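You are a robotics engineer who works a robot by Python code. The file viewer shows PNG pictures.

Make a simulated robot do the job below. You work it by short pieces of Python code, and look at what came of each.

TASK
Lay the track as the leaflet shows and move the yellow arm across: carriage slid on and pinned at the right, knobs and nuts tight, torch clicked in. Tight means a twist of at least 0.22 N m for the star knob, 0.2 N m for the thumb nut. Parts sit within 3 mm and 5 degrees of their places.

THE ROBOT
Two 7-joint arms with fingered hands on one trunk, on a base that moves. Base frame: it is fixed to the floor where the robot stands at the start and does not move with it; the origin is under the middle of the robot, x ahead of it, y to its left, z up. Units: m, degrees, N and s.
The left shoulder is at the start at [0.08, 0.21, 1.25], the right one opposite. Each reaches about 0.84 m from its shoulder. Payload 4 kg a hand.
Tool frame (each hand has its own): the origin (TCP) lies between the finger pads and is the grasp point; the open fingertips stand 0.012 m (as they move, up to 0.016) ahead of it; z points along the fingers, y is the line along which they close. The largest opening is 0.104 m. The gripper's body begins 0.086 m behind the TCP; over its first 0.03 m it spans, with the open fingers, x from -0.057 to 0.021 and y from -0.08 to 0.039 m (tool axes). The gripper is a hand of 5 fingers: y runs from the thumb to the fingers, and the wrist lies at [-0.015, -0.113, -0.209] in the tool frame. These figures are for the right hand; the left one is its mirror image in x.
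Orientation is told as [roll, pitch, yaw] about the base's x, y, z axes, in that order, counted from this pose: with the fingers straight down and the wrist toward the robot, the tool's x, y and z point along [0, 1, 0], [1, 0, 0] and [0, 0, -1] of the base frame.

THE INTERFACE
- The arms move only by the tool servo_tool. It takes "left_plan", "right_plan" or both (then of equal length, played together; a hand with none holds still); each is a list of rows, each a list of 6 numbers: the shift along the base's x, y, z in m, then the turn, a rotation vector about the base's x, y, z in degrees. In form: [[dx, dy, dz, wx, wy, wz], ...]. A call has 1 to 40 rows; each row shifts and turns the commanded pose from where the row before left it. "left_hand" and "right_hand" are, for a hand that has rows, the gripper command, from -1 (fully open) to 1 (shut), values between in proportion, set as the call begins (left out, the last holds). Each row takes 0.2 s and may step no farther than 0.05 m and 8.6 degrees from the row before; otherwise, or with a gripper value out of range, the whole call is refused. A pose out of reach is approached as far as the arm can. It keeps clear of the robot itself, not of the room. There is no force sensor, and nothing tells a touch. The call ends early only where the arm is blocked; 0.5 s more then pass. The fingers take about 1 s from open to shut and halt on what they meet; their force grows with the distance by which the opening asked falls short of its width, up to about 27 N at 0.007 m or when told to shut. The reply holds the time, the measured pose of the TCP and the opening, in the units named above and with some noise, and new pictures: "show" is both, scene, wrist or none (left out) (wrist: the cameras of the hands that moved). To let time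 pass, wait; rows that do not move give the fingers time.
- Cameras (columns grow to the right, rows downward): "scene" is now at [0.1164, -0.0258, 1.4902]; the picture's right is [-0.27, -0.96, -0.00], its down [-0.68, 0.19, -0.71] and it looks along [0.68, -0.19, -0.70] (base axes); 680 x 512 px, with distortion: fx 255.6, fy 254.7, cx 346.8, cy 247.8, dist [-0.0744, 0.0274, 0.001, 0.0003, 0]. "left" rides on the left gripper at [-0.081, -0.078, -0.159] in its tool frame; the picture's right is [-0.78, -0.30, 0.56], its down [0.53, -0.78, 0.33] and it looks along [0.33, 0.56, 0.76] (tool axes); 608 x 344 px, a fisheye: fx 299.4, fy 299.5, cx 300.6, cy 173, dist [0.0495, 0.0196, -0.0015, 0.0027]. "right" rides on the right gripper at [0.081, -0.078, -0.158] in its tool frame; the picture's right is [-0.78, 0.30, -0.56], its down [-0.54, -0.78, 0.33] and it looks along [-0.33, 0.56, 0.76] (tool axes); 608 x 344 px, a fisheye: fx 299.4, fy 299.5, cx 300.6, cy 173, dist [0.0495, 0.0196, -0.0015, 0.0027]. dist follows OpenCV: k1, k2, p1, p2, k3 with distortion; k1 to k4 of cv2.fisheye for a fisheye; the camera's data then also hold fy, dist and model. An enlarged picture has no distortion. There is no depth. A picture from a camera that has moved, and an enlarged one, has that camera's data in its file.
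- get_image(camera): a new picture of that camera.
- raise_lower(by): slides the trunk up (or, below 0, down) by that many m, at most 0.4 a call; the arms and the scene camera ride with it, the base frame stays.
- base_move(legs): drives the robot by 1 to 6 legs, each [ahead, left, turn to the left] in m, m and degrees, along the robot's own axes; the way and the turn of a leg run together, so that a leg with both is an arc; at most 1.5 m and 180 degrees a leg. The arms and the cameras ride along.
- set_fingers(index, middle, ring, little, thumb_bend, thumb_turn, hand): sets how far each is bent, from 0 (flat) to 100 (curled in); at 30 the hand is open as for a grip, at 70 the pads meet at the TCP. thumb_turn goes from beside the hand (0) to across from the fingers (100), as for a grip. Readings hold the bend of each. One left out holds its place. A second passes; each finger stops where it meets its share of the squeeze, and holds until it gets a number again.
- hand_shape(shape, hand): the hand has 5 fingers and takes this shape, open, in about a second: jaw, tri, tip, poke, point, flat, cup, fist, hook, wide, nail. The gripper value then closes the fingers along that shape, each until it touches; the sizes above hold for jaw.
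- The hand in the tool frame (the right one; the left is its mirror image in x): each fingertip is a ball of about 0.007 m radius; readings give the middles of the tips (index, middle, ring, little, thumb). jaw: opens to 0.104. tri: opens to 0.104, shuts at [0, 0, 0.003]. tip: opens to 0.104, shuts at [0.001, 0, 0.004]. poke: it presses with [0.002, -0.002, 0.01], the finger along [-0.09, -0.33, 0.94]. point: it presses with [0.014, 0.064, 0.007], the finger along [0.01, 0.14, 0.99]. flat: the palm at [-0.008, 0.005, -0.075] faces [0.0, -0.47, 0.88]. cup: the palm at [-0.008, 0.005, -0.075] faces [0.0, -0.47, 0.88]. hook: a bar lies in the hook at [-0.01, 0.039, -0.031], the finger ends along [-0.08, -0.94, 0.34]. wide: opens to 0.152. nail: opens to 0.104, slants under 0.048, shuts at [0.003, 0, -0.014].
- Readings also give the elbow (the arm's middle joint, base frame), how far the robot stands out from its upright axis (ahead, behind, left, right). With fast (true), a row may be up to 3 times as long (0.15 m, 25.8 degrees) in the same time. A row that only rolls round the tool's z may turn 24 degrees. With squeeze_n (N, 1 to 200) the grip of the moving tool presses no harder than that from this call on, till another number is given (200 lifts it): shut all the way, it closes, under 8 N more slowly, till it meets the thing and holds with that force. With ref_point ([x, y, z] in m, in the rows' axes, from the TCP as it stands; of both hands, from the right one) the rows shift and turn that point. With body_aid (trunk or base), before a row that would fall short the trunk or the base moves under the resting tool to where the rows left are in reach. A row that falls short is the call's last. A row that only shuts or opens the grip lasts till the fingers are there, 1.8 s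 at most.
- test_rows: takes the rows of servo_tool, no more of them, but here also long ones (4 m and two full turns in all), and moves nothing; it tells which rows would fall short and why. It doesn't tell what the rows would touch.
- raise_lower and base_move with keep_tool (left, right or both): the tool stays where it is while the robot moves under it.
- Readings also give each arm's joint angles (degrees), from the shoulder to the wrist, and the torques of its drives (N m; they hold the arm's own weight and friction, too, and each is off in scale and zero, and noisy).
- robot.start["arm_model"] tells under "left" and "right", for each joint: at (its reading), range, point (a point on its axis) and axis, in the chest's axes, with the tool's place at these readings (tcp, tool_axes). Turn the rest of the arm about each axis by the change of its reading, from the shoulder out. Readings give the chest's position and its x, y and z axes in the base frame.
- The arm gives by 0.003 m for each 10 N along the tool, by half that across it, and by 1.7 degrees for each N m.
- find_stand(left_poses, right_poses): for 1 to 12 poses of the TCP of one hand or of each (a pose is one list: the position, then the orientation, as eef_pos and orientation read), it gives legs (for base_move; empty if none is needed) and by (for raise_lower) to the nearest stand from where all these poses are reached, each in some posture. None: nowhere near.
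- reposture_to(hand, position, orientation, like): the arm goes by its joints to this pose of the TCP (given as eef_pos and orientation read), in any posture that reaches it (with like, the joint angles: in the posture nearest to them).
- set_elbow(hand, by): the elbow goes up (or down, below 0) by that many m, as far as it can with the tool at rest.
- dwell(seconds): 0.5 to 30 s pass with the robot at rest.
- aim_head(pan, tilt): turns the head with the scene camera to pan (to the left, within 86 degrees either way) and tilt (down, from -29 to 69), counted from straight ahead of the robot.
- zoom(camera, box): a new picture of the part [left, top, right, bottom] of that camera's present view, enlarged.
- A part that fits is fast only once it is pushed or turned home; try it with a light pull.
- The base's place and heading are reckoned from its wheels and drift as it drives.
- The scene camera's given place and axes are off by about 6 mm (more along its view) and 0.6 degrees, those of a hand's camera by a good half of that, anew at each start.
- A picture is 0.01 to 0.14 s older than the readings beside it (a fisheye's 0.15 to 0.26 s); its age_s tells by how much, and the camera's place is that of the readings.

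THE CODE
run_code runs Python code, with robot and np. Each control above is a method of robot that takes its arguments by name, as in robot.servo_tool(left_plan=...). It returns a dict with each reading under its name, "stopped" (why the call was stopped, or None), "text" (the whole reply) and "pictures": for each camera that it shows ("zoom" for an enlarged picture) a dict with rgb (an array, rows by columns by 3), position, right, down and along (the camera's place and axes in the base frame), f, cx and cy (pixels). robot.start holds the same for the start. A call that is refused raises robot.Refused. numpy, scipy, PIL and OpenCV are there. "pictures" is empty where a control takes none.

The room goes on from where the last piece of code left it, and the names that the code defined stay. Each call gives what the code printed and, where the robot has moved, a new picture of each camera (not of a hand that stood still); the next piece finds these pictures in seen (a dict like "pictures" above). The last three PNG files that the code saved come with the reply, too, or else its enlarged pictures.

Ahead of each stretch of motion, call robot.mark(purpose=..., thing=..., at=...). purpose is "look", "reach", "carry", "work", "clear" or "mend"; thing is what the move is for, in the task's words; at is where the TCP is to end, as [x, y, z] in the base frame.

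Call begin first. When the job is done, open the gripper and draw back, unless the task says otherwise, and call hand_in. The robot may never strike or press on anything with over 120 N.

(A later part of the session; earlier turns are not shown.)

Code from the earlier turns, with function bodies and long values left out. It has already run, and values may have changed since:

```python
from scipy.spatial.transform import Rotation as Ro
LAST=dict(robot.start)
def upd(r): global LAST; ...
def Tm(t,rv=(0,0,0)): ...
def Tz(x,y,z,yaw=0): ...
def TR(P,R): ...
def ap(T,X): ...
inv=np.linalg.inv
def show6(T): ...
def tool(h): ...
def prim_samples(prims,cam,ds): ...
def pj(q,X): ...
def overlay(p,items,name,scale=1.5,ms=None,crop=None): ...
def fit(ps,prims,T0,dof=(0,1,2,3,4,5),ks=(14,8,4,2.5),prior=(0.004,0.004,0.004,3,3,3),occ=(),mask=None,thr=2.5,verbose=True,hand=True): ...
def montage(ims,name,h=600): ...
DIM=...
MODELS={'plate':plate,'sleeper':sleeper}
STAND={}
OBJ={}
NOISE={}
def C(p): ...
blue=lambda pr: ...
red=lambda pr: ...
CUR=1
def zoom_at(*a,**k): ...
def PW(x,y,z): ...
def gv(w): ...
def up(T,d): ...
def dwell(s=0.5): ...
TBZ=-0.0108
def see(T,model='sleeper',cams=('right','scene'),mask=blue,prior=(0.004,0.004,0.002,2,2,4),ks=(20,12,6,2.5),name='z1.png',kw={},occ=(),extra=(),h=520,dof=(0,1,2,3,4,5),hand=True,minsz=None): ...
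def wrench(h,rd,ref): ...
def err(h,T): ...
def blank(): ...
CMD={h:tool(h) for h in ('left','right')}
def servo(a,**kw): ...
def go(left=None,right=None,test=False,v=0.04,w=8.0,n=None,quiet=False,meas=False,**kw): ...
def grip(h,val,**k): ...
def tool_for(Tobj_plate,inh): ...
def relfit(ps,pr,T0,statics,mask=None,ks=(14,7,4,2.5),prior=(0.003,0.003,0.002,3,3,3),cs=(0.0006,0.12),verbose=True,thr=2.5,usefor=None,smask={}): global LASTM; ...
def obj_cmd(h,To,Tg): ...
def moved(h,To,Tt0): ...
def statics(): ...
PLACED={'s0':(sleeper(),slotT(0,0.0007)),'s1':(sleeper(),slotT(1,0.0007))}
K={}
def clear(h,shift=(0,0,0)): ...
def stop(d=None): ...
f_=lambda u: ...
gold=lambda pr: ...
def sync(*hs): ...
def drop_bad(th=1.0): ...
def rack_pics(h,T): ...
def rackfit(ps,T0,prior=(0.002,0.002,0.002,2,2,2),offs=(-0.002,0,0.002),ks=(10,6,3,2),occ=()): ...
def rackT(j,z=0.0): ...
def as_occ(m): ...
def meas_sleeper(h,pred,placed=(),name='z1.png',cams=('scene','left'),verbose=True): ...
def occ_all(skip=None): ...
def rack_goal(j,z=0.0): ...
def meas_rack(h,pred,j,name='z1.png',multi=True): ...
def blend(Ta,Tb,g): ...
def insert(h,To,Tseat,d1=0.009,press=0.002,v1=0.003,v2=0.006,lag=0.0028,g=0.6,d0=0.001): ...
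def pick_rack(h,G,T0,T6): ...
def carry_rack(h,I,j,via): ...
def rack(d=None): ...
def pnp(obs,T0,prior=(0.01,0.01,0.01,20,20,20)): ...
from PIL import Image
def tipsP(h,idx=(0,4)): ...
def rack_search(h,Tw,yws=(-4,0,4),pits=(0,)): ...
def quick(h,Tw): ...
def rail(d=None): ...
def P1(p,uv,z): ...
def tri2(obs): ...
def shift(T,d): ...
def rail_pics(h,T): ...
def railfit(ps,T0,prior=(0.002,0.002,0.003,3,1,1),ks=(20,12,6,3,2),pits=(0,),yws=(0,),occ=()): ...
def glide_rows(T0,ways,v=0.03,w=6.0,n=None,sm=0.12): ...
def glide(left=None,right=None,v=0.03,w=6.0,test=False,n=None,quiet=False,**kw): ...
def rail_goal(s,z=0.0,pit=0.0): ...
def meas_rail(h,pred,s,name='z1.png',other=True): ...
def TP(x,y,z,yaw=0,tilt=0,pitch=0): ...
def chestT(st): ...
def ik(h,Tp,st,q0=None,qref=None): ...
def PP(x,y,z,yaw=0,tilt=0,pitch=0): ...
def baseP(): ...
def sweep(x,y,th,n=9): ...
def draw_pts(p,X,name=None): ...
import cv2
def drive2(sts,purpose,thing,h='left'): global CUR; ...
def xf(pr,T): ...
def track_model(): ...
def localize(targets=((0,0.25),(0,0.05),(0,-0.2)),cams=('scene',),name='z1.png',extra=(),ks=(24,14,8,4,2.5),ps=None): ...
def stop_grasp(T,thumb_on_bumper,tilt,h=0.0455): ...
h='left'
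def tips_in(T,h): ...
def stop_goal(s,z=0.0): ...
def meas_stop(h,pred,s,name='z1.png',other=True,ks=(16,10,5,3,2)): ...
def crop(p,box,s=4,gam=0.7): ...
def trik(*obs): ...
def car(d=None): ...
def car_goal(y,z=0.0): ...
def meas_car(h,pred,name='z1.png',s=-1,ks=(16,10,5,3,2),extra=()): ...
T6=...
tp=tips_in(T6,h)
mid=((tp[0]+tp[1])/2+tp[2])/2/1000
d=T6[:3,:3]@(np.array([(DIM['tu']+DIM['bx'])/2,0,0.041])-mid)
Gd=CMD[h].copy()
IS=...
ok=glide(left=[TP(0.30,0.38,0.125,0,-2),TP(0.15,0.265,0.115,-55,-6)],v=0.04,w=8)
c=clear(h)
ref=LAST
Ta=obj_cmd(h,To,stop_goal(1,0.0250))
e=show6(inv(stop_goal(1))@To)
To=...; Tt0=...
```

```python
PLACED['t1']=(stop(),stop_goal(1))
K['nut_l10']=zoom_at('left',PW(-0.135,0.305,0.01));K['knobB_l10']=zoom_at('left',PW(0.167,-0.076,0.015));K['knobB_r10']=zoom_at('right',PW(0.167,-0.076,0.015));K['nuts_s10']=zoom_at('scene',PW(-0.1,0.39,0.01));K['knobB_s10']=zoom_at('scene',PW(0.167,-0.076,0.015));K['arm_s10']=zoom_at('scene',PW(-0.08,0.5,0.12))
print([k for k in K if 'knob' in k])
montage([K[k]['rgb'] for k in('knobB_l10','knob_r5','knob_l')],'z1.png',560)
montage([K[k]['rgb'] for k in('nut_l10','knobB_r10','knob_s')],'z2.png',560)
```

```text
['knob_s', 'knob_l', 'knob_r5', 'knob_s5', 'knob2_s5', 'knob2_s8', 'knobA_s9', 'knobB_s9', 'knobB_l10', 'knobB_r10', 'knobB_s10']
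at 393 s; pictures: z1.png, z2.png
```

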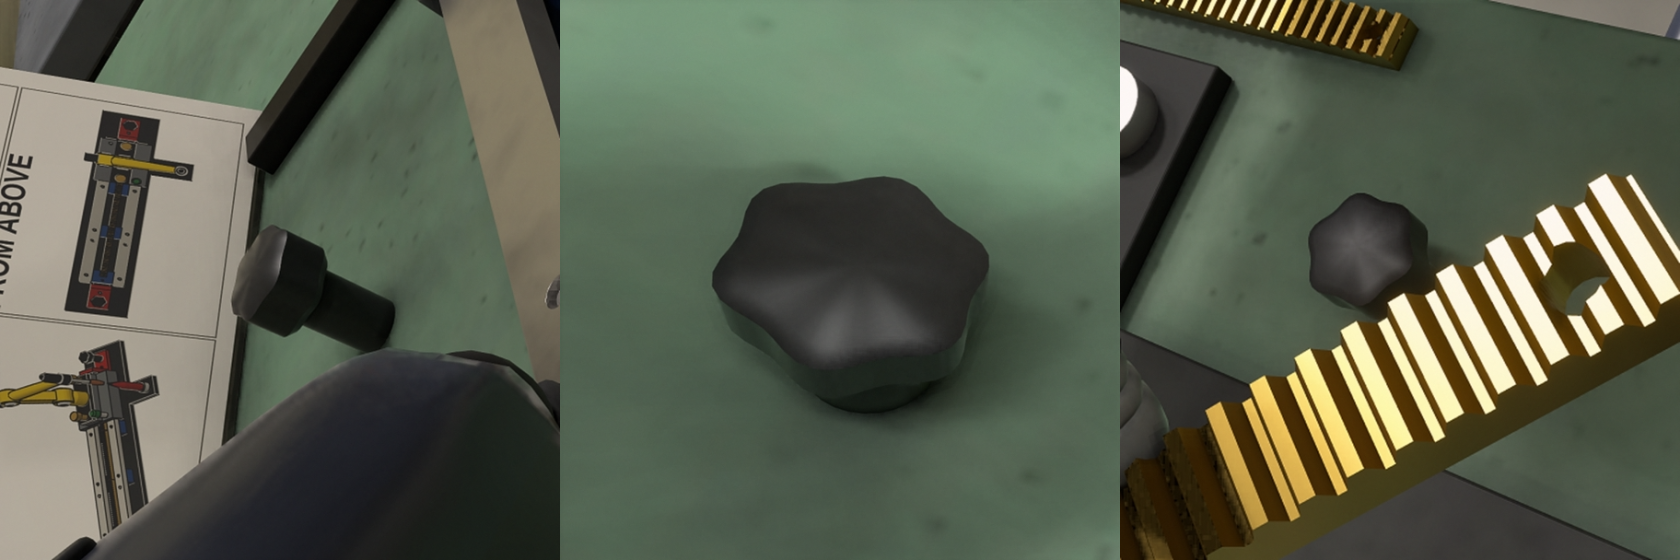

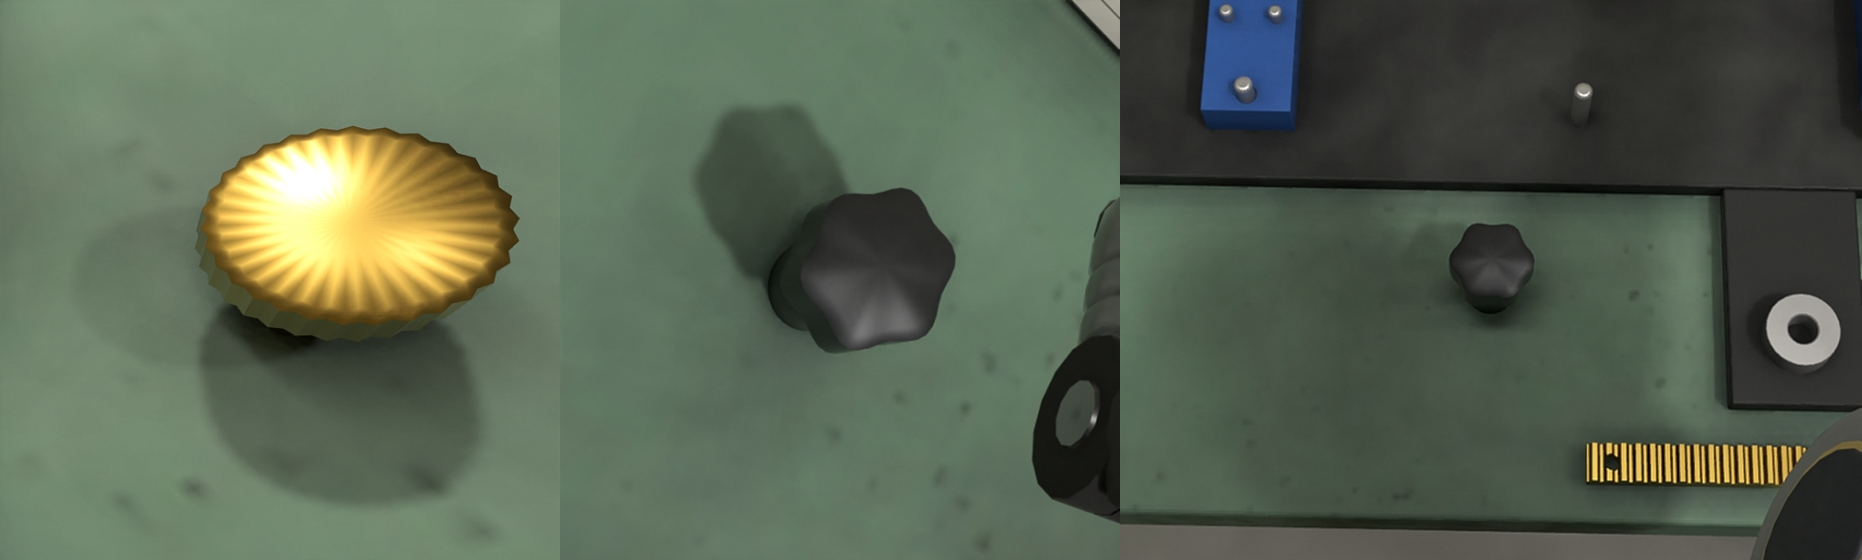

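```python
DIM.update(Kr=0.009,K0=0.028,K1=0.044,KR=0.0158,KA=0.0013)
def knob(d=None):
    d=d or DIM;m=[('cyl',(0,0,0.001),d['K0']-0.002,d['Kr'],12),('near',(0,0,0),d['Kr'],14),('occ',(-0.0125,-0.0125,d['K0']+0.0005),(0.0125,0.0125,d['K1']-0.0005))]
    th=np.radians(np.arange(0,361,7.5));r=d['KR']+d['KA']*np.cos(6*th);P=np.c_[r*np.cos(th),r*np.sin(th)]
    for i in range(48):
        a,b=P[i],P[i+1];n=(a+b)/np.linalg.norm(a+b)
        m+=[('line',(a[0],a[1],d['K1']),(b[0],b[1],d['K1']),1,[(-n[0],-n[1],0)]),('line',(a[0],a[1],d['K0']),(b[0],b[1],d['K0']),1,[(n[0],n[1],0)])]
    return m
MODELS['knob']=knob
k=608/560
top=tri2([(K['knobB_l10'],(252*k,270*k)),(K['knobB_r10'],((877-560)*k,268*k)),(K['knob_r5'],((851-560)*k,268*k))]);print(top)
print(P1(K['knobB_r10'],((877-560)*k,268*k),top[2]),P1(K['knobB_r10'],((903-560)*k,188*k),top[2]-0.002))
print(P1(K['knob_l'],((1362-1120)*k,250*k),top[2]),P1(K['knob_l'],((1363-1120)*k,194*k),top[2]-0.002))
blank()
```

```text
[ 0.1624 -0.0732  0.0341]
[ 0.1621 -0.0746  0.0341] [ 0.181  -0.0734  0.0321]
[-0.1176 -0.0341  0.0341] [-0.1341 -0.0433  0.0321]
at 393 s; pictures: z0.png
```

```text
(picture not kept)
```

```python
def rings_knob(d):
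    th=np.radians(np.arange(0,360,7.5));c=np.c_[np.cos(th),np.sin(th)]
    r=d['KR']+d['KA']*np.cos(6*th)
    R_=lambda rr,z: np.c_[c*np.reshape(rr,(-1,1)),np.full(len(th),z)]
    return [R_(np.full(48,d['Kr']),0),R_(np.full(48,d['Kr']),d['K0']),R_(r,d['K0']),R_(r,d['K1']),R_(r*0.8,d['K1']+d.get('Kd',0.001))]
def sil(p,rings,T,ss=2):
    q=C(p);Hh,Ww=p['rgb'].shape[:2];im=np.zeros((Hh*ss,Ww*ss),np.uint8)
    U=[np.round(((pj(q,ap(T,r))+0.5)*ss-0.5)*16).astype(np.int32) for r in rings]
    for a in U: cv2.fillPoly(im,[a],255,cv2.LINE_8,4)
    for a,b in zip(U[:-1],U[1:]):
        n=len(a)
        for i in range(n): cv2.fillConvexPoly(im,np.array([a[i],a[(i+1)%n],b[(i+1)%n],b[i]]),255,cv2.LINE_8,4)
    return cv2.resize(im,(Ww,Hh),interpolation=cv2.INTER_AREA).astype(np.float32)/255
def greenness(p):
    a=cv2.GaussianBlur(p['rgb'].astype(np.float32),(0,0),0.8);return (a[...,1]-(a[...,0]+a[...,2])/2)
def notgreen(p,lo=5,hi=12): return np.clip((hi-greenness(p))/(hi-lo),0,1)
def silshow(p,rings,T,col=(255,0,255)):
    m=(sil(p,rings,T)>0.5).astype(np.uint8);im=p['rgb'].copy();e=m-cv2.erode(m,np.ones((3,3),np.uint8));yy,xx=np.nonzero(e);k=(xx+yy)%3==0;im[yy[k],xx[k]]=col;return im
DIM.update(KR=0.0175,KA=0.0015,K0=0.027,K1=0.043,Kr=0.010,Kd=0.002)
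views=[('knobB_r10','B'),('knob_r5','B'),('knobB_l10','B'),('knobB_s10','B'),('knobB_s9','B'),('knobA_s9','A'),('knob2_s5','A'),('knob_s','A')]
x0=dict(B=[0.1622,-0.074,3.0],A=[-0.1176,-0.0341,29.0]);dn=['KR','KA','K0','K1','Kr']
MK={k_:notgreen(K[k_]) for k_,_ in views}
def un(x):
    d=dict(DIM);d.update({n:x[6+i]/1000 for i,n in enumerate(dn)});P_={'B':x[0:3],'A':x[3:6]};return d,P_
def Tof(x,j,k_,o):
    d,P_=un(x);a=P_[o];e=x[11+2*j:13+2*j];return d,STAND[K[k_]['stand']]@Tz((a[0]+e[0])/1000,(a[1]+e[1])/1000,TBZ,a[2])
x=np.r_[162.2,-74,3,-117.6,-34.1,29,[DIM[n]*1000 for n in dn],np.zeros(2*len(views))]
for it in range(2):
    band={}
    for j,(k_,o) in enumerate(views):
        d,T=Tof(x,j,k_,o);m=(sil(K[k_],rings_knob(d),T)>0.5).astype(np.uint8);w=max(3,int(np.sqrt(m.sum())*(0.12 if it==0 else 0.05)))|1
        band[k_]=(cv2.dilate(m,np.ones((w,w),np.uint8))-cv2.erode(m,np.ones((w,w),np.uint8)))>0
    def rv(x,j):
        k_,o=views[j];d,T=Tof(x,j,k_,o);return cv2.GaussianBlur(sil(K[k_],rings_knob(d),T)-MK[k_],(0,0),1.5)[band[k_]]/np.sqrt(band[k_].sum())*30
    for gn in range(5):
        J=[];R_=[]
        for j,(k_,o) in enumerate(views):
            r0=rv(x,j);Jj=np.zeros((len(r0),len(x)))
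            for i in ([0,1,2] if o=='B' else [3,4,5])+list(range(6,11)):
                st=1.5 if i in(2,5) else 0.3;dx=np.zeros(len(x));dx[i]=st;Jj[:,i]=(rv(x+dx,j)-rv(x-dx,j))/(2*st)
            Jj[:,11+2*j:13+2*j]=Jj[:,0:2] if o=='B' else Jj[:,3:5]
            J.append(Jj);R_.append(r0)
        Pm=np.eye(len(x))[11:]*1.0;J=np.vstack(J+[Pm]);R_=np.concatenate(R_+[Pm@x]);x=x-np.linalg.lstsq(J,R_,rcond=None)[0]
print(x.round(2))
montage([silshow(K[k_],rings_knob(Tof(x,j,k_,o)[0]),Tof(x,j,k_,o)[1]) for j,(k_,o) in enumerate(views) if j in(0,1,2)],'z1.png',560)
montage([silshow(K[k_],rings_knob(Tof(x,j,k_,o)[0]),Tof(x,j,k_,o)[1])[156:356,240:440] for j,(k_,o) in enumerate(views) if j in(3,4,5,6)],'z2.png',400)
```

```text
[ 161.93  -73.92    1.97 -119.14  -35.32   30.83   16.41    1.14   31.21   47.41   10.21    0.5    -0.69   -1.48   -0.56    1.04    2.85    0.2     0.12
   -0.26   -1.71    0.09   -0.79   -0.27    1.2     0.18   -0.41]
at 393 s; pictures: z1.png, z2.png
```

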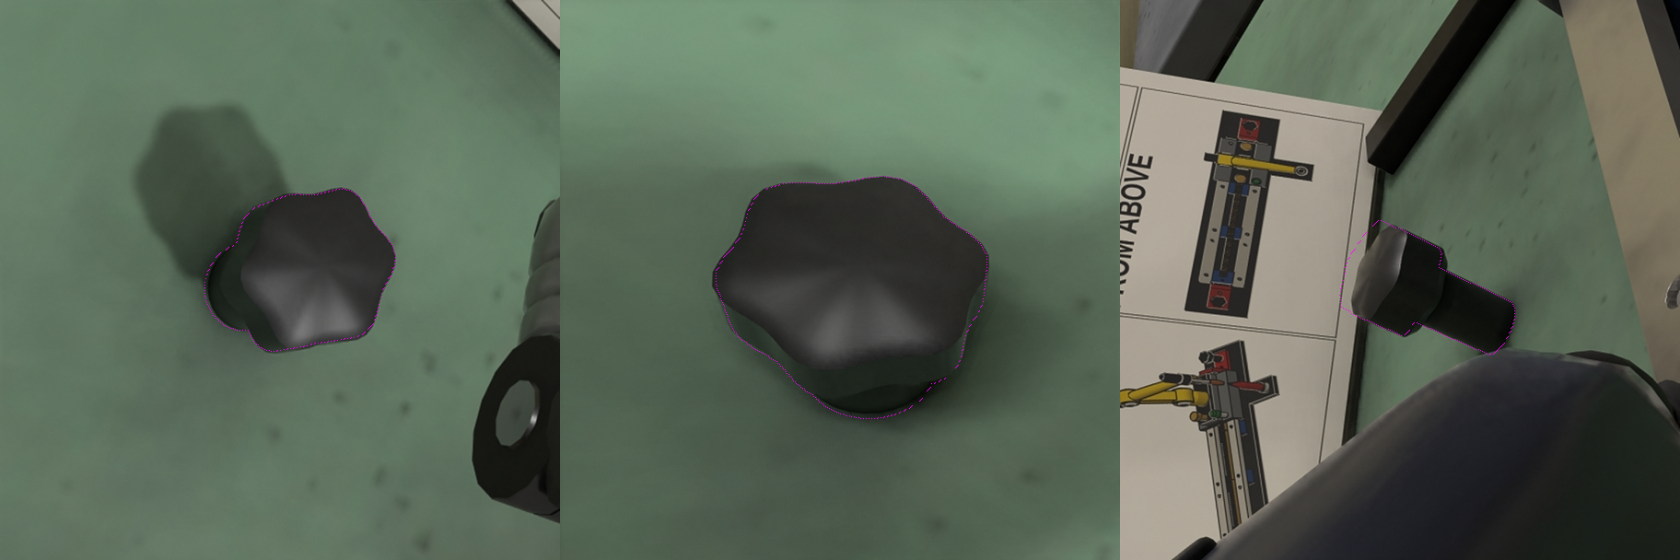

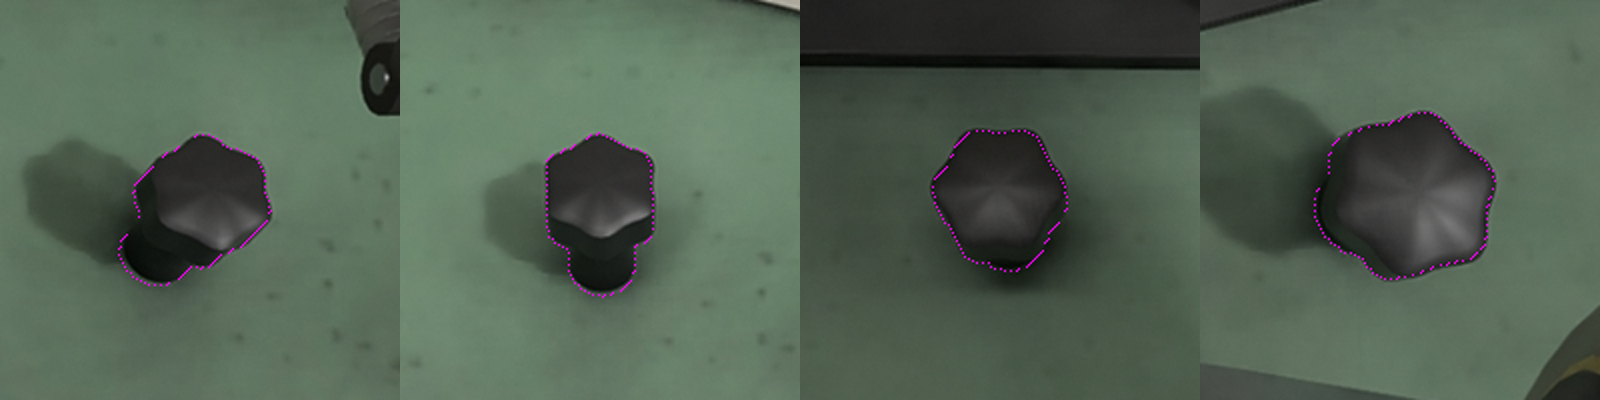

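```python
DIM.update(K0=0.030,K1=0.044,KR=0.0168,KA=0.0012,Kr=0.0098,Kd=0.001)
OBJ['KA']=Tz(-0.1185,-0.0352,TBZ,30.8);OBJ['KB']=Tz(0.162,-0.074,TBZ,2.0)
robot.mark(purpose='clear',thing='stop',at=list(up(tool(h),0.05)[:3,3]))
grip(h,gv(0.027))
G_=(-0.40,0.0,0)
robot.mark(purpose='reach',thing='star knob',at=list(PW(-0.1185,-0.0352,0.031)))
ok=glide(left=[up(CMD[h],0.05),TP(0.005,0.215,0.11,-59.2)],v=0.025,w=6)
dwell();sweep(*G_)
q=zoom_at('left',PW(0,0.28,0.02),minsz=1.6)
T=fit([q],stop(),STAND[CUR]@stop_goal(1),mask=red,ks=(10,6,3,2),prior=(0.002,0.002,0.002,1,1,1));print(show6(inv(STAND[CUR])@T))
save_=overlay(q,[(stop(),STAND[CUR]@stop_goal(1))],None);Image.fromarray(save_).save('z1.png')
```

```text
grip 0.0267 [60.0, 59.0, 95.0, 97.0, 60.0, 100.0] [[-9.9, 21.3, 4.0], [9.3, 20.7, 3.7], [25.3, -7.2, -56.0], [36.6, -8.1, -61.8], [0.7, -21.7, 2.7]]
left 11 rows t 397.4 err [-0.47, -0.27, 1.26, -0.0, 0.0, 0.36] w 0.0267 q [75.9, 21.6, -136.0, 101.0, 13.2, -48.3, 2.6] elbow [-0.186, 0.585, 0.328]
left {'upper': 0.086, 'fore': 0.076, 'hand': 0.154, 'cam': 0.23, 'tips': 0.203} tcp ends [-0.118 -0.036  0.111] elbow [-0.308  0.334  0.328]
right {'upper': 0.247, 'fore': 0.178, 'hand': 0.17, 'cam': 0.249, 'tips': 0.139} tcp ends [ 0.034 -0.302  0.186] elbow [-0.341 -0.202  0.299]
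fit [('left', 142, 0.18)] sd [0.07, 0.09, 0.24, 0.08, 0.06, 0.06] moved [0.89, -1.66, 1.33, -0.04, -0.46, 0.05]
[-1.66, 304.14, 1.73, -0.04, -0.46, -89.95]
at 398 s; pictures: scene, left, z1.png
```

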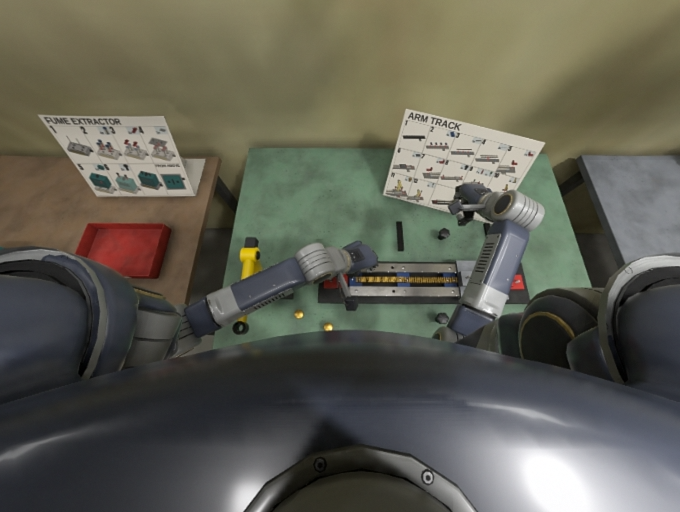

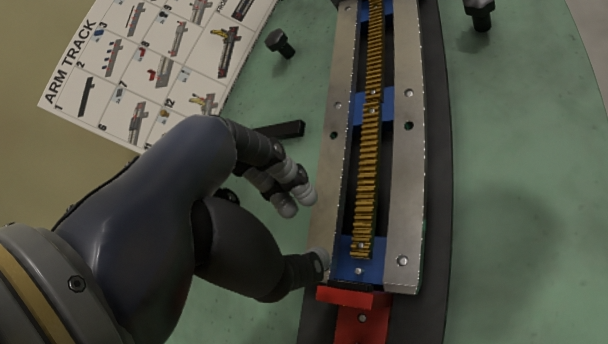

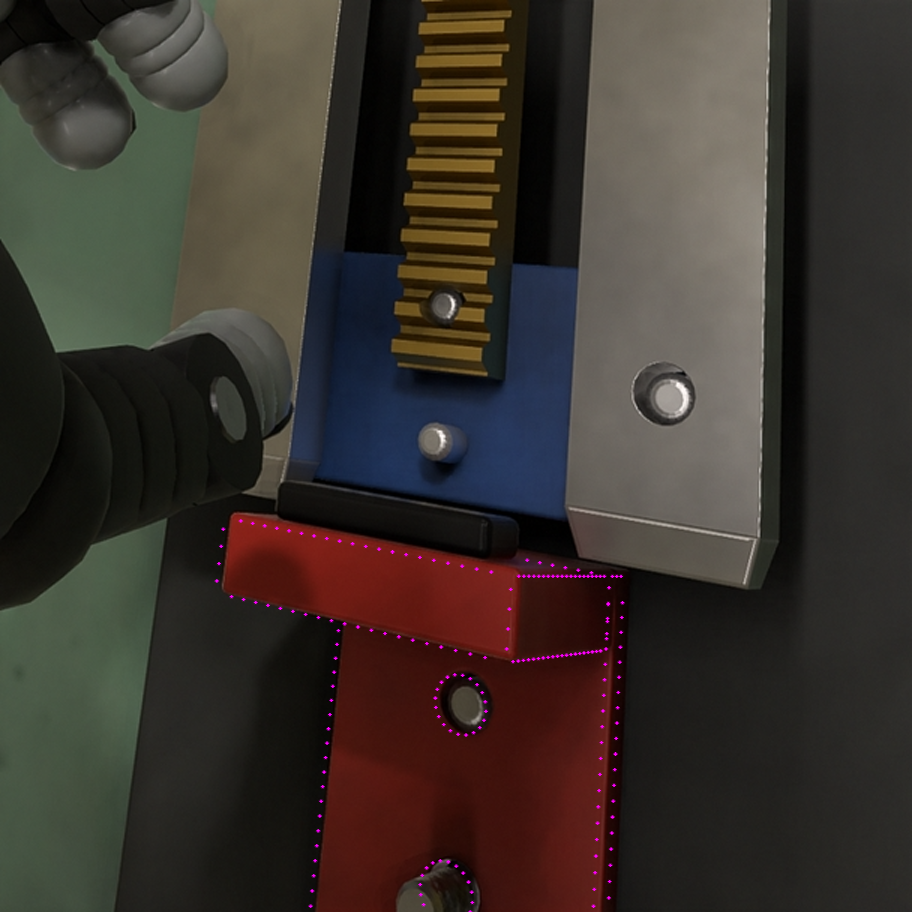

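```python
drive2([G_],'reach','star knob')
ps=localize(targets=((0.0,0.28),(0.0,0.1),(0.0,-0.2)),cams=('scene',),name=None);sync('left','right')
def rows_between(Ts):
    out=[]
    for A,B in zip(Ts[:-1],Ts[1:]): out.append([float(x) for x in np.r_[B[:3,3]-A[:3,3],np.degrees(Ro.from_matrix(B[:3,:3]@A[:3,:3].T).as_rotvec())]])
    return out
def probe(h,Ts,n=500):
    t=robot.test_rows(**{h+'_plan':rows_between([CMD[h]]+Ts)});print(h,t['text'].split('fingertips')[0][:n])
for hh,y in(('left',0.305),('right',-0.305)):
    y0=-59 if hh=='left' else -15
    probe(hh,[TP(0,y,0.06,0)]+[TP(0,y,0.05,a) for a in range(20,181,20)])
    probe(hh,[TP(0,y,0.06,0)]+[TP(0,y,0.05,a) for a in range(-20,-181,-20)])
blank()
```

```text
stopped None base [0.3192, -0.3919, -18.9] chest z 1.4599
fit [('scene', 141, 0.25), ('scene', 182, 0.26), ('scene', 162, 0.27)] sd [0.03, 0.06, 0.01] moved [-0.32, -0.01, 0.0, 0.0, 0.0, -0.04]
base in plate frame [-0.4033  0.0001] 0.19893419515726052
left every row is in reach
left 
left every row is in reach
left 
right every row is in reach
right 
right every row is in reach
right
at 401 s; pictures: scene, right, left, z0.png
```

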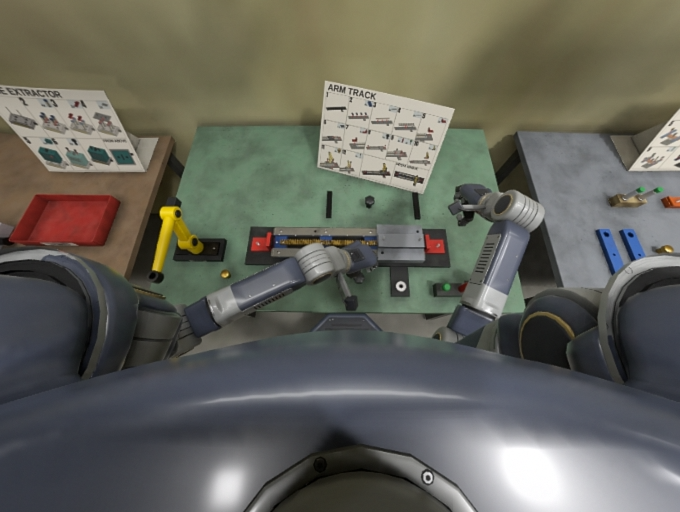

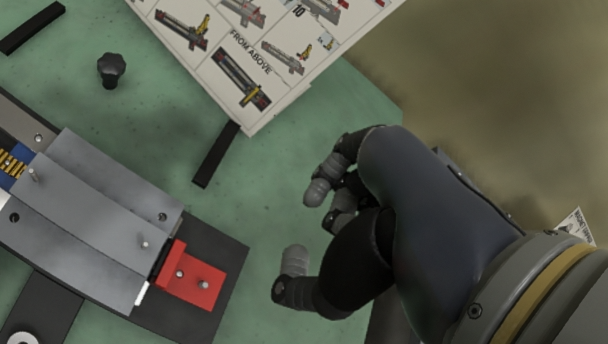

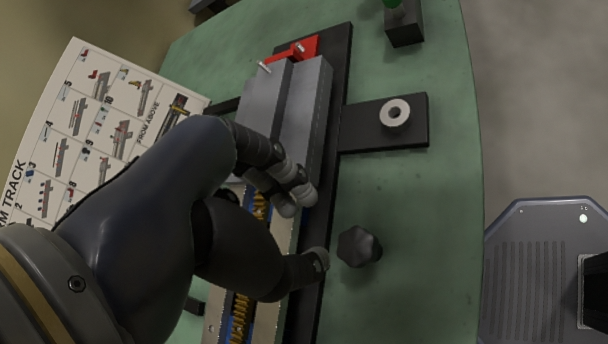

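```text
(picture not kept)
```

```python
K['bush_l11']=zoom_at('left',PW(-0.137,-0.172,0.01));K['pin_l11']=zoom_at('left',PW(-0.146,-0.305,0.03));K['bush_r11']=zoom_at('right',PW(-0.137,-0.172,0.01))
GA=TP(-0.1185,-0.0352,TBZ+0.0425,-59.2);GB=TP(0.162,-0.074,TBZ+0.0425,32)
robot.mark(purpose='reach',thing='star knob',at=list(GB[:3,3]))
upd(robot.hand_shape(shape='tri',hand='right'))
def silfit(ps,rings,T0,maskf,dof=(0,1,5),prior=(3,3,2,3,3,8),wid=(0.14,0.07),valid=None,verbose=True):
    # 6-dof silhouette fit, mm and degrees, in the object's own frame
    pri=np.array(prior,float);x=np.zeros(6);M=[maskf(p) for p in ps]
    Tx=lambda x:T0@Tm(x[:3]/1000,np.radians(x[3:]))
    for wd in wid:
        B=[]
        for j,p in enumerate(ps):
            m=(sil(p,rings,Tx(x))>0.5).astype(np.uint8);w=max(3,int(np.sqrt(m.sum())*wd))|1
            b=(cv2.dilate(m,np.ones((w,w),np.uint8))-cv2.erode(m,np.ones((w,w),np.uint8)))>0
            if valid is not None: b&=valid(p,Tx(x))
            B.append(b)
        f=lambda x:np.concatenate([cv2.GaussianBlur(sil(p,rings,Tx(x))-m,(0,0),1.5)[b]/np.sqrt(max(b.sum(),1))*60 for p,m,b in zip(ps,M,B)])
        for gn in range(4):
            r0=f(x);J=[]
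            for i in dof:
                dx=np.zeros(6);dx[i]=0.3 if i<3 else 1.0;J.append((f(x+dx)-f(x-dx))/(2*dx[i]))
            J=np.vstack([np.array(J).T,np.diag(1/pri[list(dof)])]);x[list(dof)]-=np.linalg.lstsq(J,np.r_[r0,(x/pri)[list(dof)]],rcond=None)[0]
    if verbose: print('sil moved',x.round(2),'res',round(float(np.sqrt((f(x)**2).sum()/len(ps))),1))
    return Tx(x)
if glide(left=[up(GA,0.03)],right=[TP(0.12,-0.14,0.14,22),up(GB,0.03)],v=0.035,left_hand=gv(0.05),right_hand=gv(0.05)):
    dwell();ims=[];TK={}
    for hh,o in(('left','KA'),('right','KB')):
        T0=STAND[CUR]@OBJ[o];p=zoom_at(hh,ap(T0,[0,0,0.025]),minsz=1.0);K[o+'_hover']=p
        TK[hh]=fit([p],knob(),T0,dof=(0,1,2,5),ks=(24,14,8,4,2.5),prior=(0.003,0.003,0.001,1,1,5));ims.append(overlay(p,[(knob(),TK[hh])],None));print(tips_in(TK[hh]@Tz(0,0,0,0),hh).tolist())
    montage(ims,'z1.png',608)
```

```text
left 12 rows t 405.5 err [0.39, 1.59, -0.43, -0.0, 0.0, 0.3] w 0.0474 q [71.2, 22.7, -136.0, 91.5, 12.1, -38.4, 6.2] elbow [-0.297, 0.337, 0.329]
right 12 rows t 405.5 err [-1.97, 0.29, 1.16, -0.19, 0.12, -0.1] w 0.0504 q [-13.7, 23.7, 7.7, 54.2, 17.2, -45.2, -34.6] elbow [-0.226, -0.185, 0.319]
fit [('left', 44, 0.41)] sd [0.08, 0.08, 0.17, 0.23] moved [-0.1, -0.46, -0.92, 0.0, 0.0, -0.97]
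[[-6.9, -30.4, 69.4], [11.7, -29.5, 69.4], [-0.3, 33.3, 70.0]]
fit [('right', 44, 0.39)] sd [0.11, 0.04, 0.19, 0.24] moved [0.29, -1.79, 0.69, 0.0, 0.0, 0.02]
[[22.2, 26.0, 69.1], [29.9, 11.2, 69.0], [-31.8, -15.1, 69.5]]
at 406 s; pictures: scene, right, left, z1.png
```

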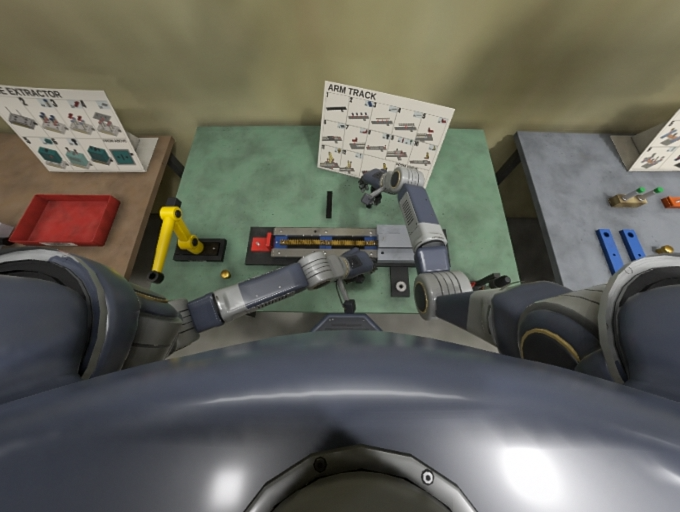

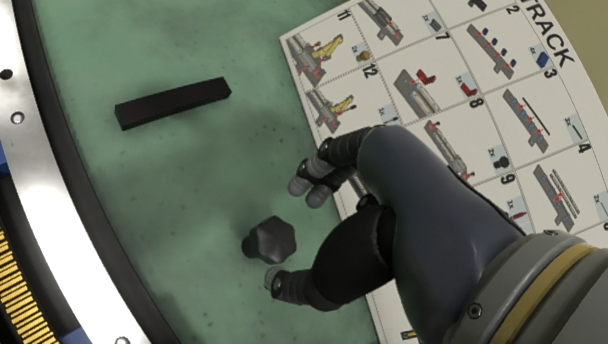

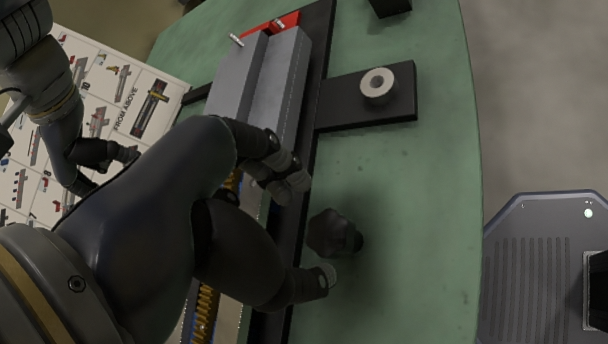

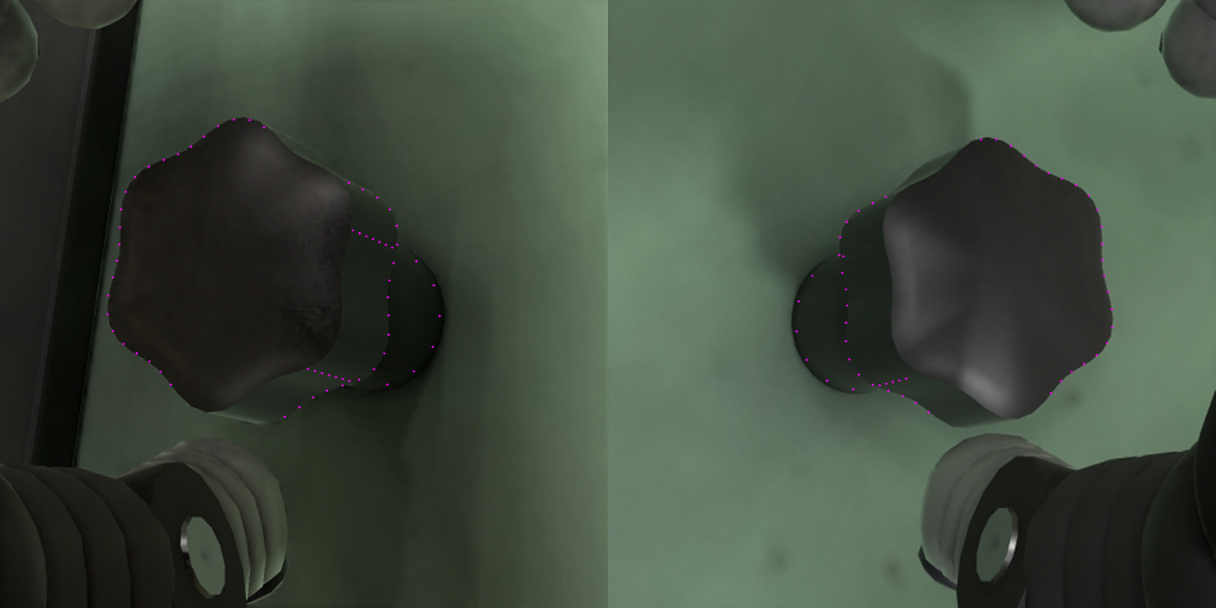

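```python
def centre_cmd(h,T,loc,tool_xy=(0,-0.0003)):
    # commanded pose that puts the tool point (x,y, at the tips' level) on the object's point loc
    tz=np.mean([LAST[h+'_fingertips'][i][2] for i in(0,1,4,4)])
    d=ap(T,loc)-ap(tool(h),[tool_xy[0],tool_xy[1],tz]);G=CMD[h].copy();G[:3,3]+=d;return G
Gs={hh:centre_cmd(hh,TK[hh],[0,0,0.038]) for hh in TK}
go(left=[up(Gs['left'],0.02),Gs['left']],right=[up(Gs['right'],0.02),Gs['right']],v=0.008)
for hh in TK: print(hh,(ap(inv(tool(hh)),ap(TK[hh],[0,0,0.038]))*1000).round(1))
def both(rw,**k): return servo({'left_plan':[[float(x) for x in list(a)+[0]*(6-len(a))] for a in rw],'right_plan':[[float(x) for x in list(a)+[0]*(6-len(a))] for a in rw]},**k)
r=both([[0,0,0]],left_hand=1,right_hand=1,squeeze_n=14);dwell()
robot.mark(purpose='carry',thing='star knob',at=list(PW(0,0.305,0.062)))
both([[0,0,0.004],[0,0,0.01],[0,0,0.014],[0,0,0.014],[0,0,0.008]]);dwell()
ims=[];IK={}
for hh in TK:
    T0=up(TK[hh],0.05);p=zoom_at(hh,ap(T0,[0,0,0.025]),minsz=1.0)
    T=fit([p],knob(),T0,ks=(24,14,8,4,2.5),prior=(0.002,0.002,0.001,3,3,6));ims.append(overlay(p,[(knob(),T)],None));IK[hh]=inv(tool(hh))@T
    print(hh,LAST[hh+'_width'],show6(inv(STAND[CUR])@T),tips_in(T,hh).tolist())
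montage(ims,'z1.png',608)
```

```text
left t 407.5 err [0.04, 0.87, 0.16, -0.0, 0.0, 0.3] w 0.0474 q [69.7, 20.7, -135.5, 84.4, 11.6, -33.0, 5.6] elbow [-0.297, 0.326, 0.324]
right t 407.5 err [-0.99, 0.46, 0.85, -0.14, 0.03, -0.1] w 0.0504 q [-12.8, 25.7, 7.7, 45.3, 19.9, -38.8, -38.9] elbow [-0.214, -0.185, 0.319]
left [ 0.8 -0.6  3.9]
right [ 0.4 -1.1  3.4]
fit [('left', 31, 0.24)] sd [0.08, 0.1, 0.15, 0.13, 0.1, 0.25] moved [-0.72, 0.64, 1.04, 1.78, 1.54, 0.56]
left 0.0278 [-119.29, -35.45, 39.32, 1.78, 1.54, 30.4] [[-8.1, -20.3, 37.7], [9.3, -20.9, 38.4], [-0.0, 23.5, 37.4]]
fit [('right', 32, 0.36)] sd [0.13, 0.09, 0.15, 0.14, 0.16, 0.26] moved [-0.76, 0.45, -0.67, 0.11, 1.18, -1.04]
right 0.0258 [161.58, -75.35, 39.22, 0.11, 1.18, 0.98] [[13.9, 18.1, 37.1], [22.1, 2.1, 36.9], [-19.7, -13.1, 37.0]]
at 411 s; pictures: scene, right, left, z1.png
```

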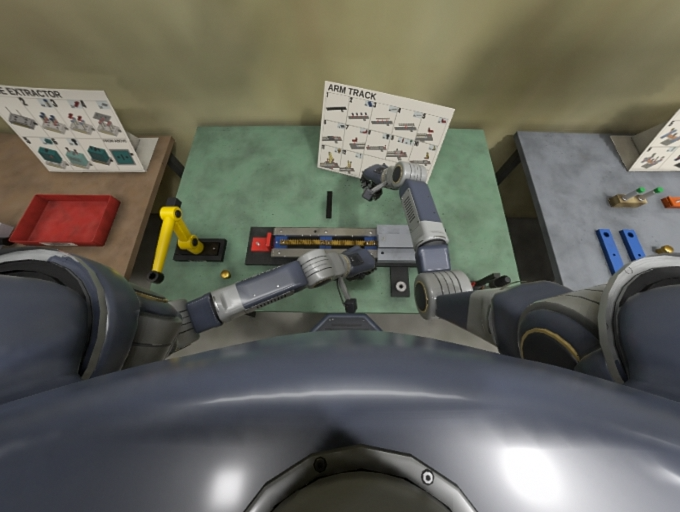

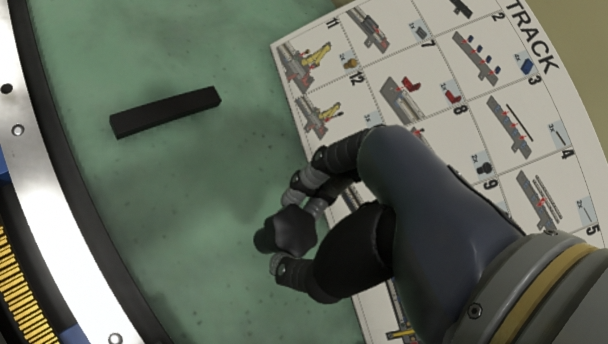

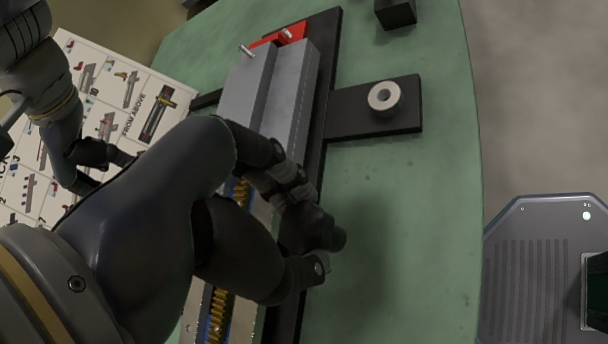

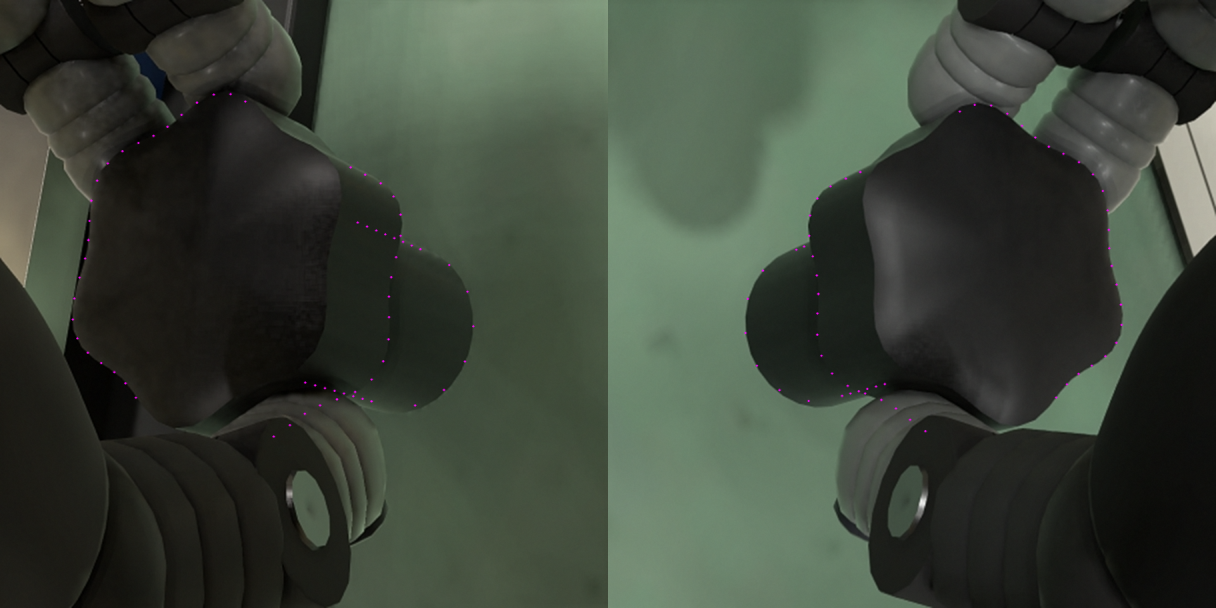

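```python
st=baseP()+(1.46,)
for hh,y in(('left',0.305),('right',-0.305)):
    q0=np.array(LAST[hh+'_joint angles'])
    q0=ik(hh,PP(0,y,0.06,0),st,q0)[0]
    for sg in(1,-1):
        q=q0
        for a in range(0,181,15):
            q,e,el,d=ik(hh,PP(0,y,0.055,sg*a),st,q)
            if a%45==0: print(hh,sg*a,q.round(0).tolist(),round(e,1),el.round(2).tolist(),round(d,3))
t=robot.test_rows(left_plan=rows_between([CMD['left'],TP(0,0.305,0.06,0)]+[TP(0,0.305,0.06,a) for a in (45,90,135)]));print(t['text'][:1500]);print([k for k in t])
blank()
```

```text
left 0 [104.0, 36.0, -124.0, 86.0, 18.0, -32.0, 22.0] 0.0 [-0.39, 0.39, 0.36] 0.413
left 45 [104.0, 21.0, -124.0, 86.0, -19.0, -61.0, 76.0] 0.0 [-0.37, 0.32, 0.32] 0.411
left 90 [104.0, -15.0, -90.0, 77.0, -54.0, -70.0, 90.0] 8.4 [-0.33, 0.13, 0.31] 0.459
left 135 [104.0, -15.0, -90.0, 79.0, -47.0, -84.0, 125.0] 44.9 [-0.33, 0.13, 0.31] 0.52
left 180 [104.0, -7.0, -90.0, 84.0, -17.0, -93.0, 164.0] 76.5 [-0.34, 0.17, 0.3] 0.559
left 0 [104.0, 36.0, -124.0, 86.0, 18.0, -32.0, 22.0] 0.0 [-0.39, 0.39, 0.36] 0.413
left -45 [85.0, 50.0, -118.0, 72.0, 94.0, -34.0, -66.0] 0.0 [-0.33, 0.45, 0.41] 0.461
left -90 [65.0, 52.0, -106.0, 52.0, 107.0, -64.0, -111.0] 0.0 [-0.24, 0.44, 0.42] 0.522
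left -135 [42.0, 56.0, -106.0, 35.0, 106.0, -83.0, -144.0] 0.0 [-0.15, 0.4, 0.44] 0.56
left -180 [32.0, 57.0, -109.0, 37.0, 90.0, -89.0, -169.0] 1.3 [-0.12, 0.36, 0.44] 0.559
right 0 [1.0, -8.0, 23.0, 86.0, 23.0, -46.0, -34.0] 0.0 [-0.39, -0.2, 0.31] 0.414
right 45 [11.0, 8.0, 30.0, 72.0, 34.0, -78.0, -93.0] 0.0 [-0.3, -0.2, 0.3] 0.463
right 90 [21.0, 25.0, 20.0, 51.0, 21.0, -98.0, -128.0] 0.0 [-0.22, -0.24, 0.32] 0.523
right 135 [20.0, 36.0, 5.0, 35.0, 10.0, -105.0, -159.0] 0.0 [-0.18, -0.26, 0.35] 0.561
right 180 [33.0, 57.0, -110.0, 37.0, 90.0, -89.0, -169.0] 1.9 [-0.12, -0.36, 0.44] 0.559
right 0 [1.0, -8.0, 23.0, 86.0, 23.0, -46.0, -34.0] 0.0 [-0.39, -0.2, 0.31] 0.414
right -45 [5.0, -8.0, 2.0, 86.0, -28.0, -51.0, 51.0] 0.0 [-0.39, -0.2, 0.31] 0.411
right -90 [-0.0, 6.0, -3.0, 73.0, -37.0, -84.0, 99.0] 0.0 [-0.31, -0.21, 0.3] 0.458
right -135 [-2.0, 23.0, 6.0, 53.0, -29.0, -102.0, 133.0] 0.0 [-0.23, -0.2, 0.32] 0.519
right -180 [3.0, 36.0, 20.0, 36.0, -22.0, -106.0, 165.0] 0.0 [-0.16, -0.21, 0.35] 0.559
every row is in reach
left fingertips at the last pose, as now bent (base frame): [[0.8, -0.213, 0.916], [0.784, -0.221, 0.916], [0.78, -0.25, 0.986], [0.77, -0.255, 0.99], [0.811, -0.256, 0.917]]
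['stopped', 'text', 'every row is in reach', 'left fingertips at the last pose, as now bent (base frame)', 'pictures']
at 411 s; pictures: scene, z0.png
```

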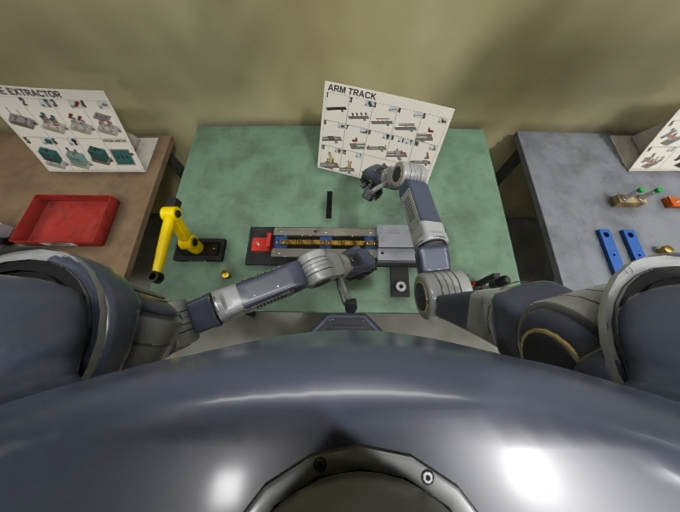

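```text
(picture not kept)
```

```python
def hand_for(h,I,x,y,z,yaw):
    # tool pose that holds the part upright with its base at (x,y,z) and the tool yawed so
    T=TP(0,0,0,yaw);Tw=inv(STAND[CUR])@T@I;a=np.degrees(np.arctan2(Tw[1,0],Tw[0,0]));return tool_for(Tz(x,y,z,a),I)
def level(I,f=0.5):
    # believe only a part f of the measured in-hand tilt, about the gripped point
    z=I[:3,2];rv=np.cross(z,[0,0,-1.])*(1-f);R=Ro.from_rotvec(rv).as_matrix();return TR(I[:3,3],R@I[:3,:3])
for hh in IK: print(hh,show6(IK[hh]))
SY=DIM['sy'];Y0={'left':75,'right':90};SG={'left':1,'right':-1}
wl=[hand_for('left',IK['left'],-0.11,0.03,0.075,-40),hand_for('left',IK['left'],-0.03,0.25,0.08,50),hand_for('left',IK['left'],0,SY,0.06,75),hand_for('left',IK['left'],0,SY,0.028,75)]
wr=[hand_for('right',IK['right'],0.15,-0.12,0.075,38),hand_for('right',IK['right'],0.08,-0.295,0.085,75),hand_for('right',IK['right'],0,-SY,0.065,90),hand_for('right',IK['right'],0,-SY,0.028,90)]
def see_track(h,pts,T0=None,models=None,ks=(16,10,5,3,2),minsz=1.3):
    # pose of the plate frame as this hand's camera sees it
    ps=[zoom_at(h,PW(*x),minsz=minsz) for x in pts];return ps
def meas_part(h,model,I,goal,pts,name=None,mask=None,extra=(),ks=(16,10,5,3,2),prior=(0.001,0.001,0.0007,1.5,1.5,4),minsz=1.25):
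    NOISE.pop((LAST['t'],h),None);Tw=tool(h)@I;P=prim_samples(model,np.array([1,1,1.]),0)[0].mean(0)
    ps=[zoom_at(h,ap(Tw,P),minsz=minsz)]+[zoom_at(h,PW(*x),minsz=1.8) for x in pts]+list(extra)
    T=fit(ps[:1],model,Tw,mask=mask,ks=(10,6,3,2),prior=prior,verbose=False);print(h,'in-hand change',show6(inv(Tw)@T))
    st=statics()
    To=relfit(ps,model,inv(STAND[CUR])@T,st,mask=mask,ks=ks,kobj=3,smask={i:{'s':blue,'r':gold,'t':red}[k[0]] for i,k in enumerate(['p']+list(PLACED)) if i and k[0] in 'srt'},prior=(0.003,0.003,0.003,1,1,3),verbose=False)
    print('   off',show6(inv(goal)@To))
    return To,ps,overlay(ps[0],[(model,STAND[CUR]@To)]+[(a,STAND[CUR]@b) for a,b in st],None)
if glide(left=wl,right=wr,v=0.035,w=8):
    dwell();print(clear('left'),clear('right'));ims=[];TO={}
    for hh in('left','right'):
        s=SG[hh];TO[hh],ps,im=meas_part(hh,knob(),IK[hh],Tz(0,s*SY,0.008),[(0,s*0.27,0.02)]);ims.append(ps[0]['rgb'])
    montage(ims,'z1.png',760)
```

```text
left [-0.96, -1.38, 41.05, -178.22, -1.54, 0.7]
right [1.35, -0.84, 40.64, -179.76, -1.14, 120.92]
left 21 rows t 416.0 err [-1.83, 1.1, -0.22, -0.1, 0.01, -0.0] w 0.0267 q [74.4, 17.5, -98.5, 80.9, -20.8, -85.9, 100.7] elbow [-0.318, 0.305, 0.316]
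right 21 rows t 416.0 err [-0.35, 0.37, 0.91, 0.24, -0.2, -0.51] w 0.0266 q [28.1, 22.4, 7.3, 56.9, 29.1, -100.0, -124.3] elbow [-0.239, -0.253, 0.315]
{'upper': np.float64(0.209), 'fore': np.float64(0.201), 'hand': np.float64(0.11), 'cam': np.float64(0.244), 'tips': np.float64(0.105)} {'upper': np.float64(0.172), 'fore': np.float64(0.087), 'hand': np.float64(0.103), 'cam': np.float64(0.052), 'tips': np.float64(0.09)}
left in-hand change [-0.29, -0.7, -0.18, -1.84, -0.29, -0.72]
   off [1.71, 1.95, 17.9, -1.93, -0.11, 163.46]
right in-hand change [-0.59, 0.26, 0.04, 0.63, 0.34, -1.15]
   off [0.04, -0.52, 19.08, 0.49, 0.2, 57.0]
at 417 s; pictures: scene, right, left, z1.png
```

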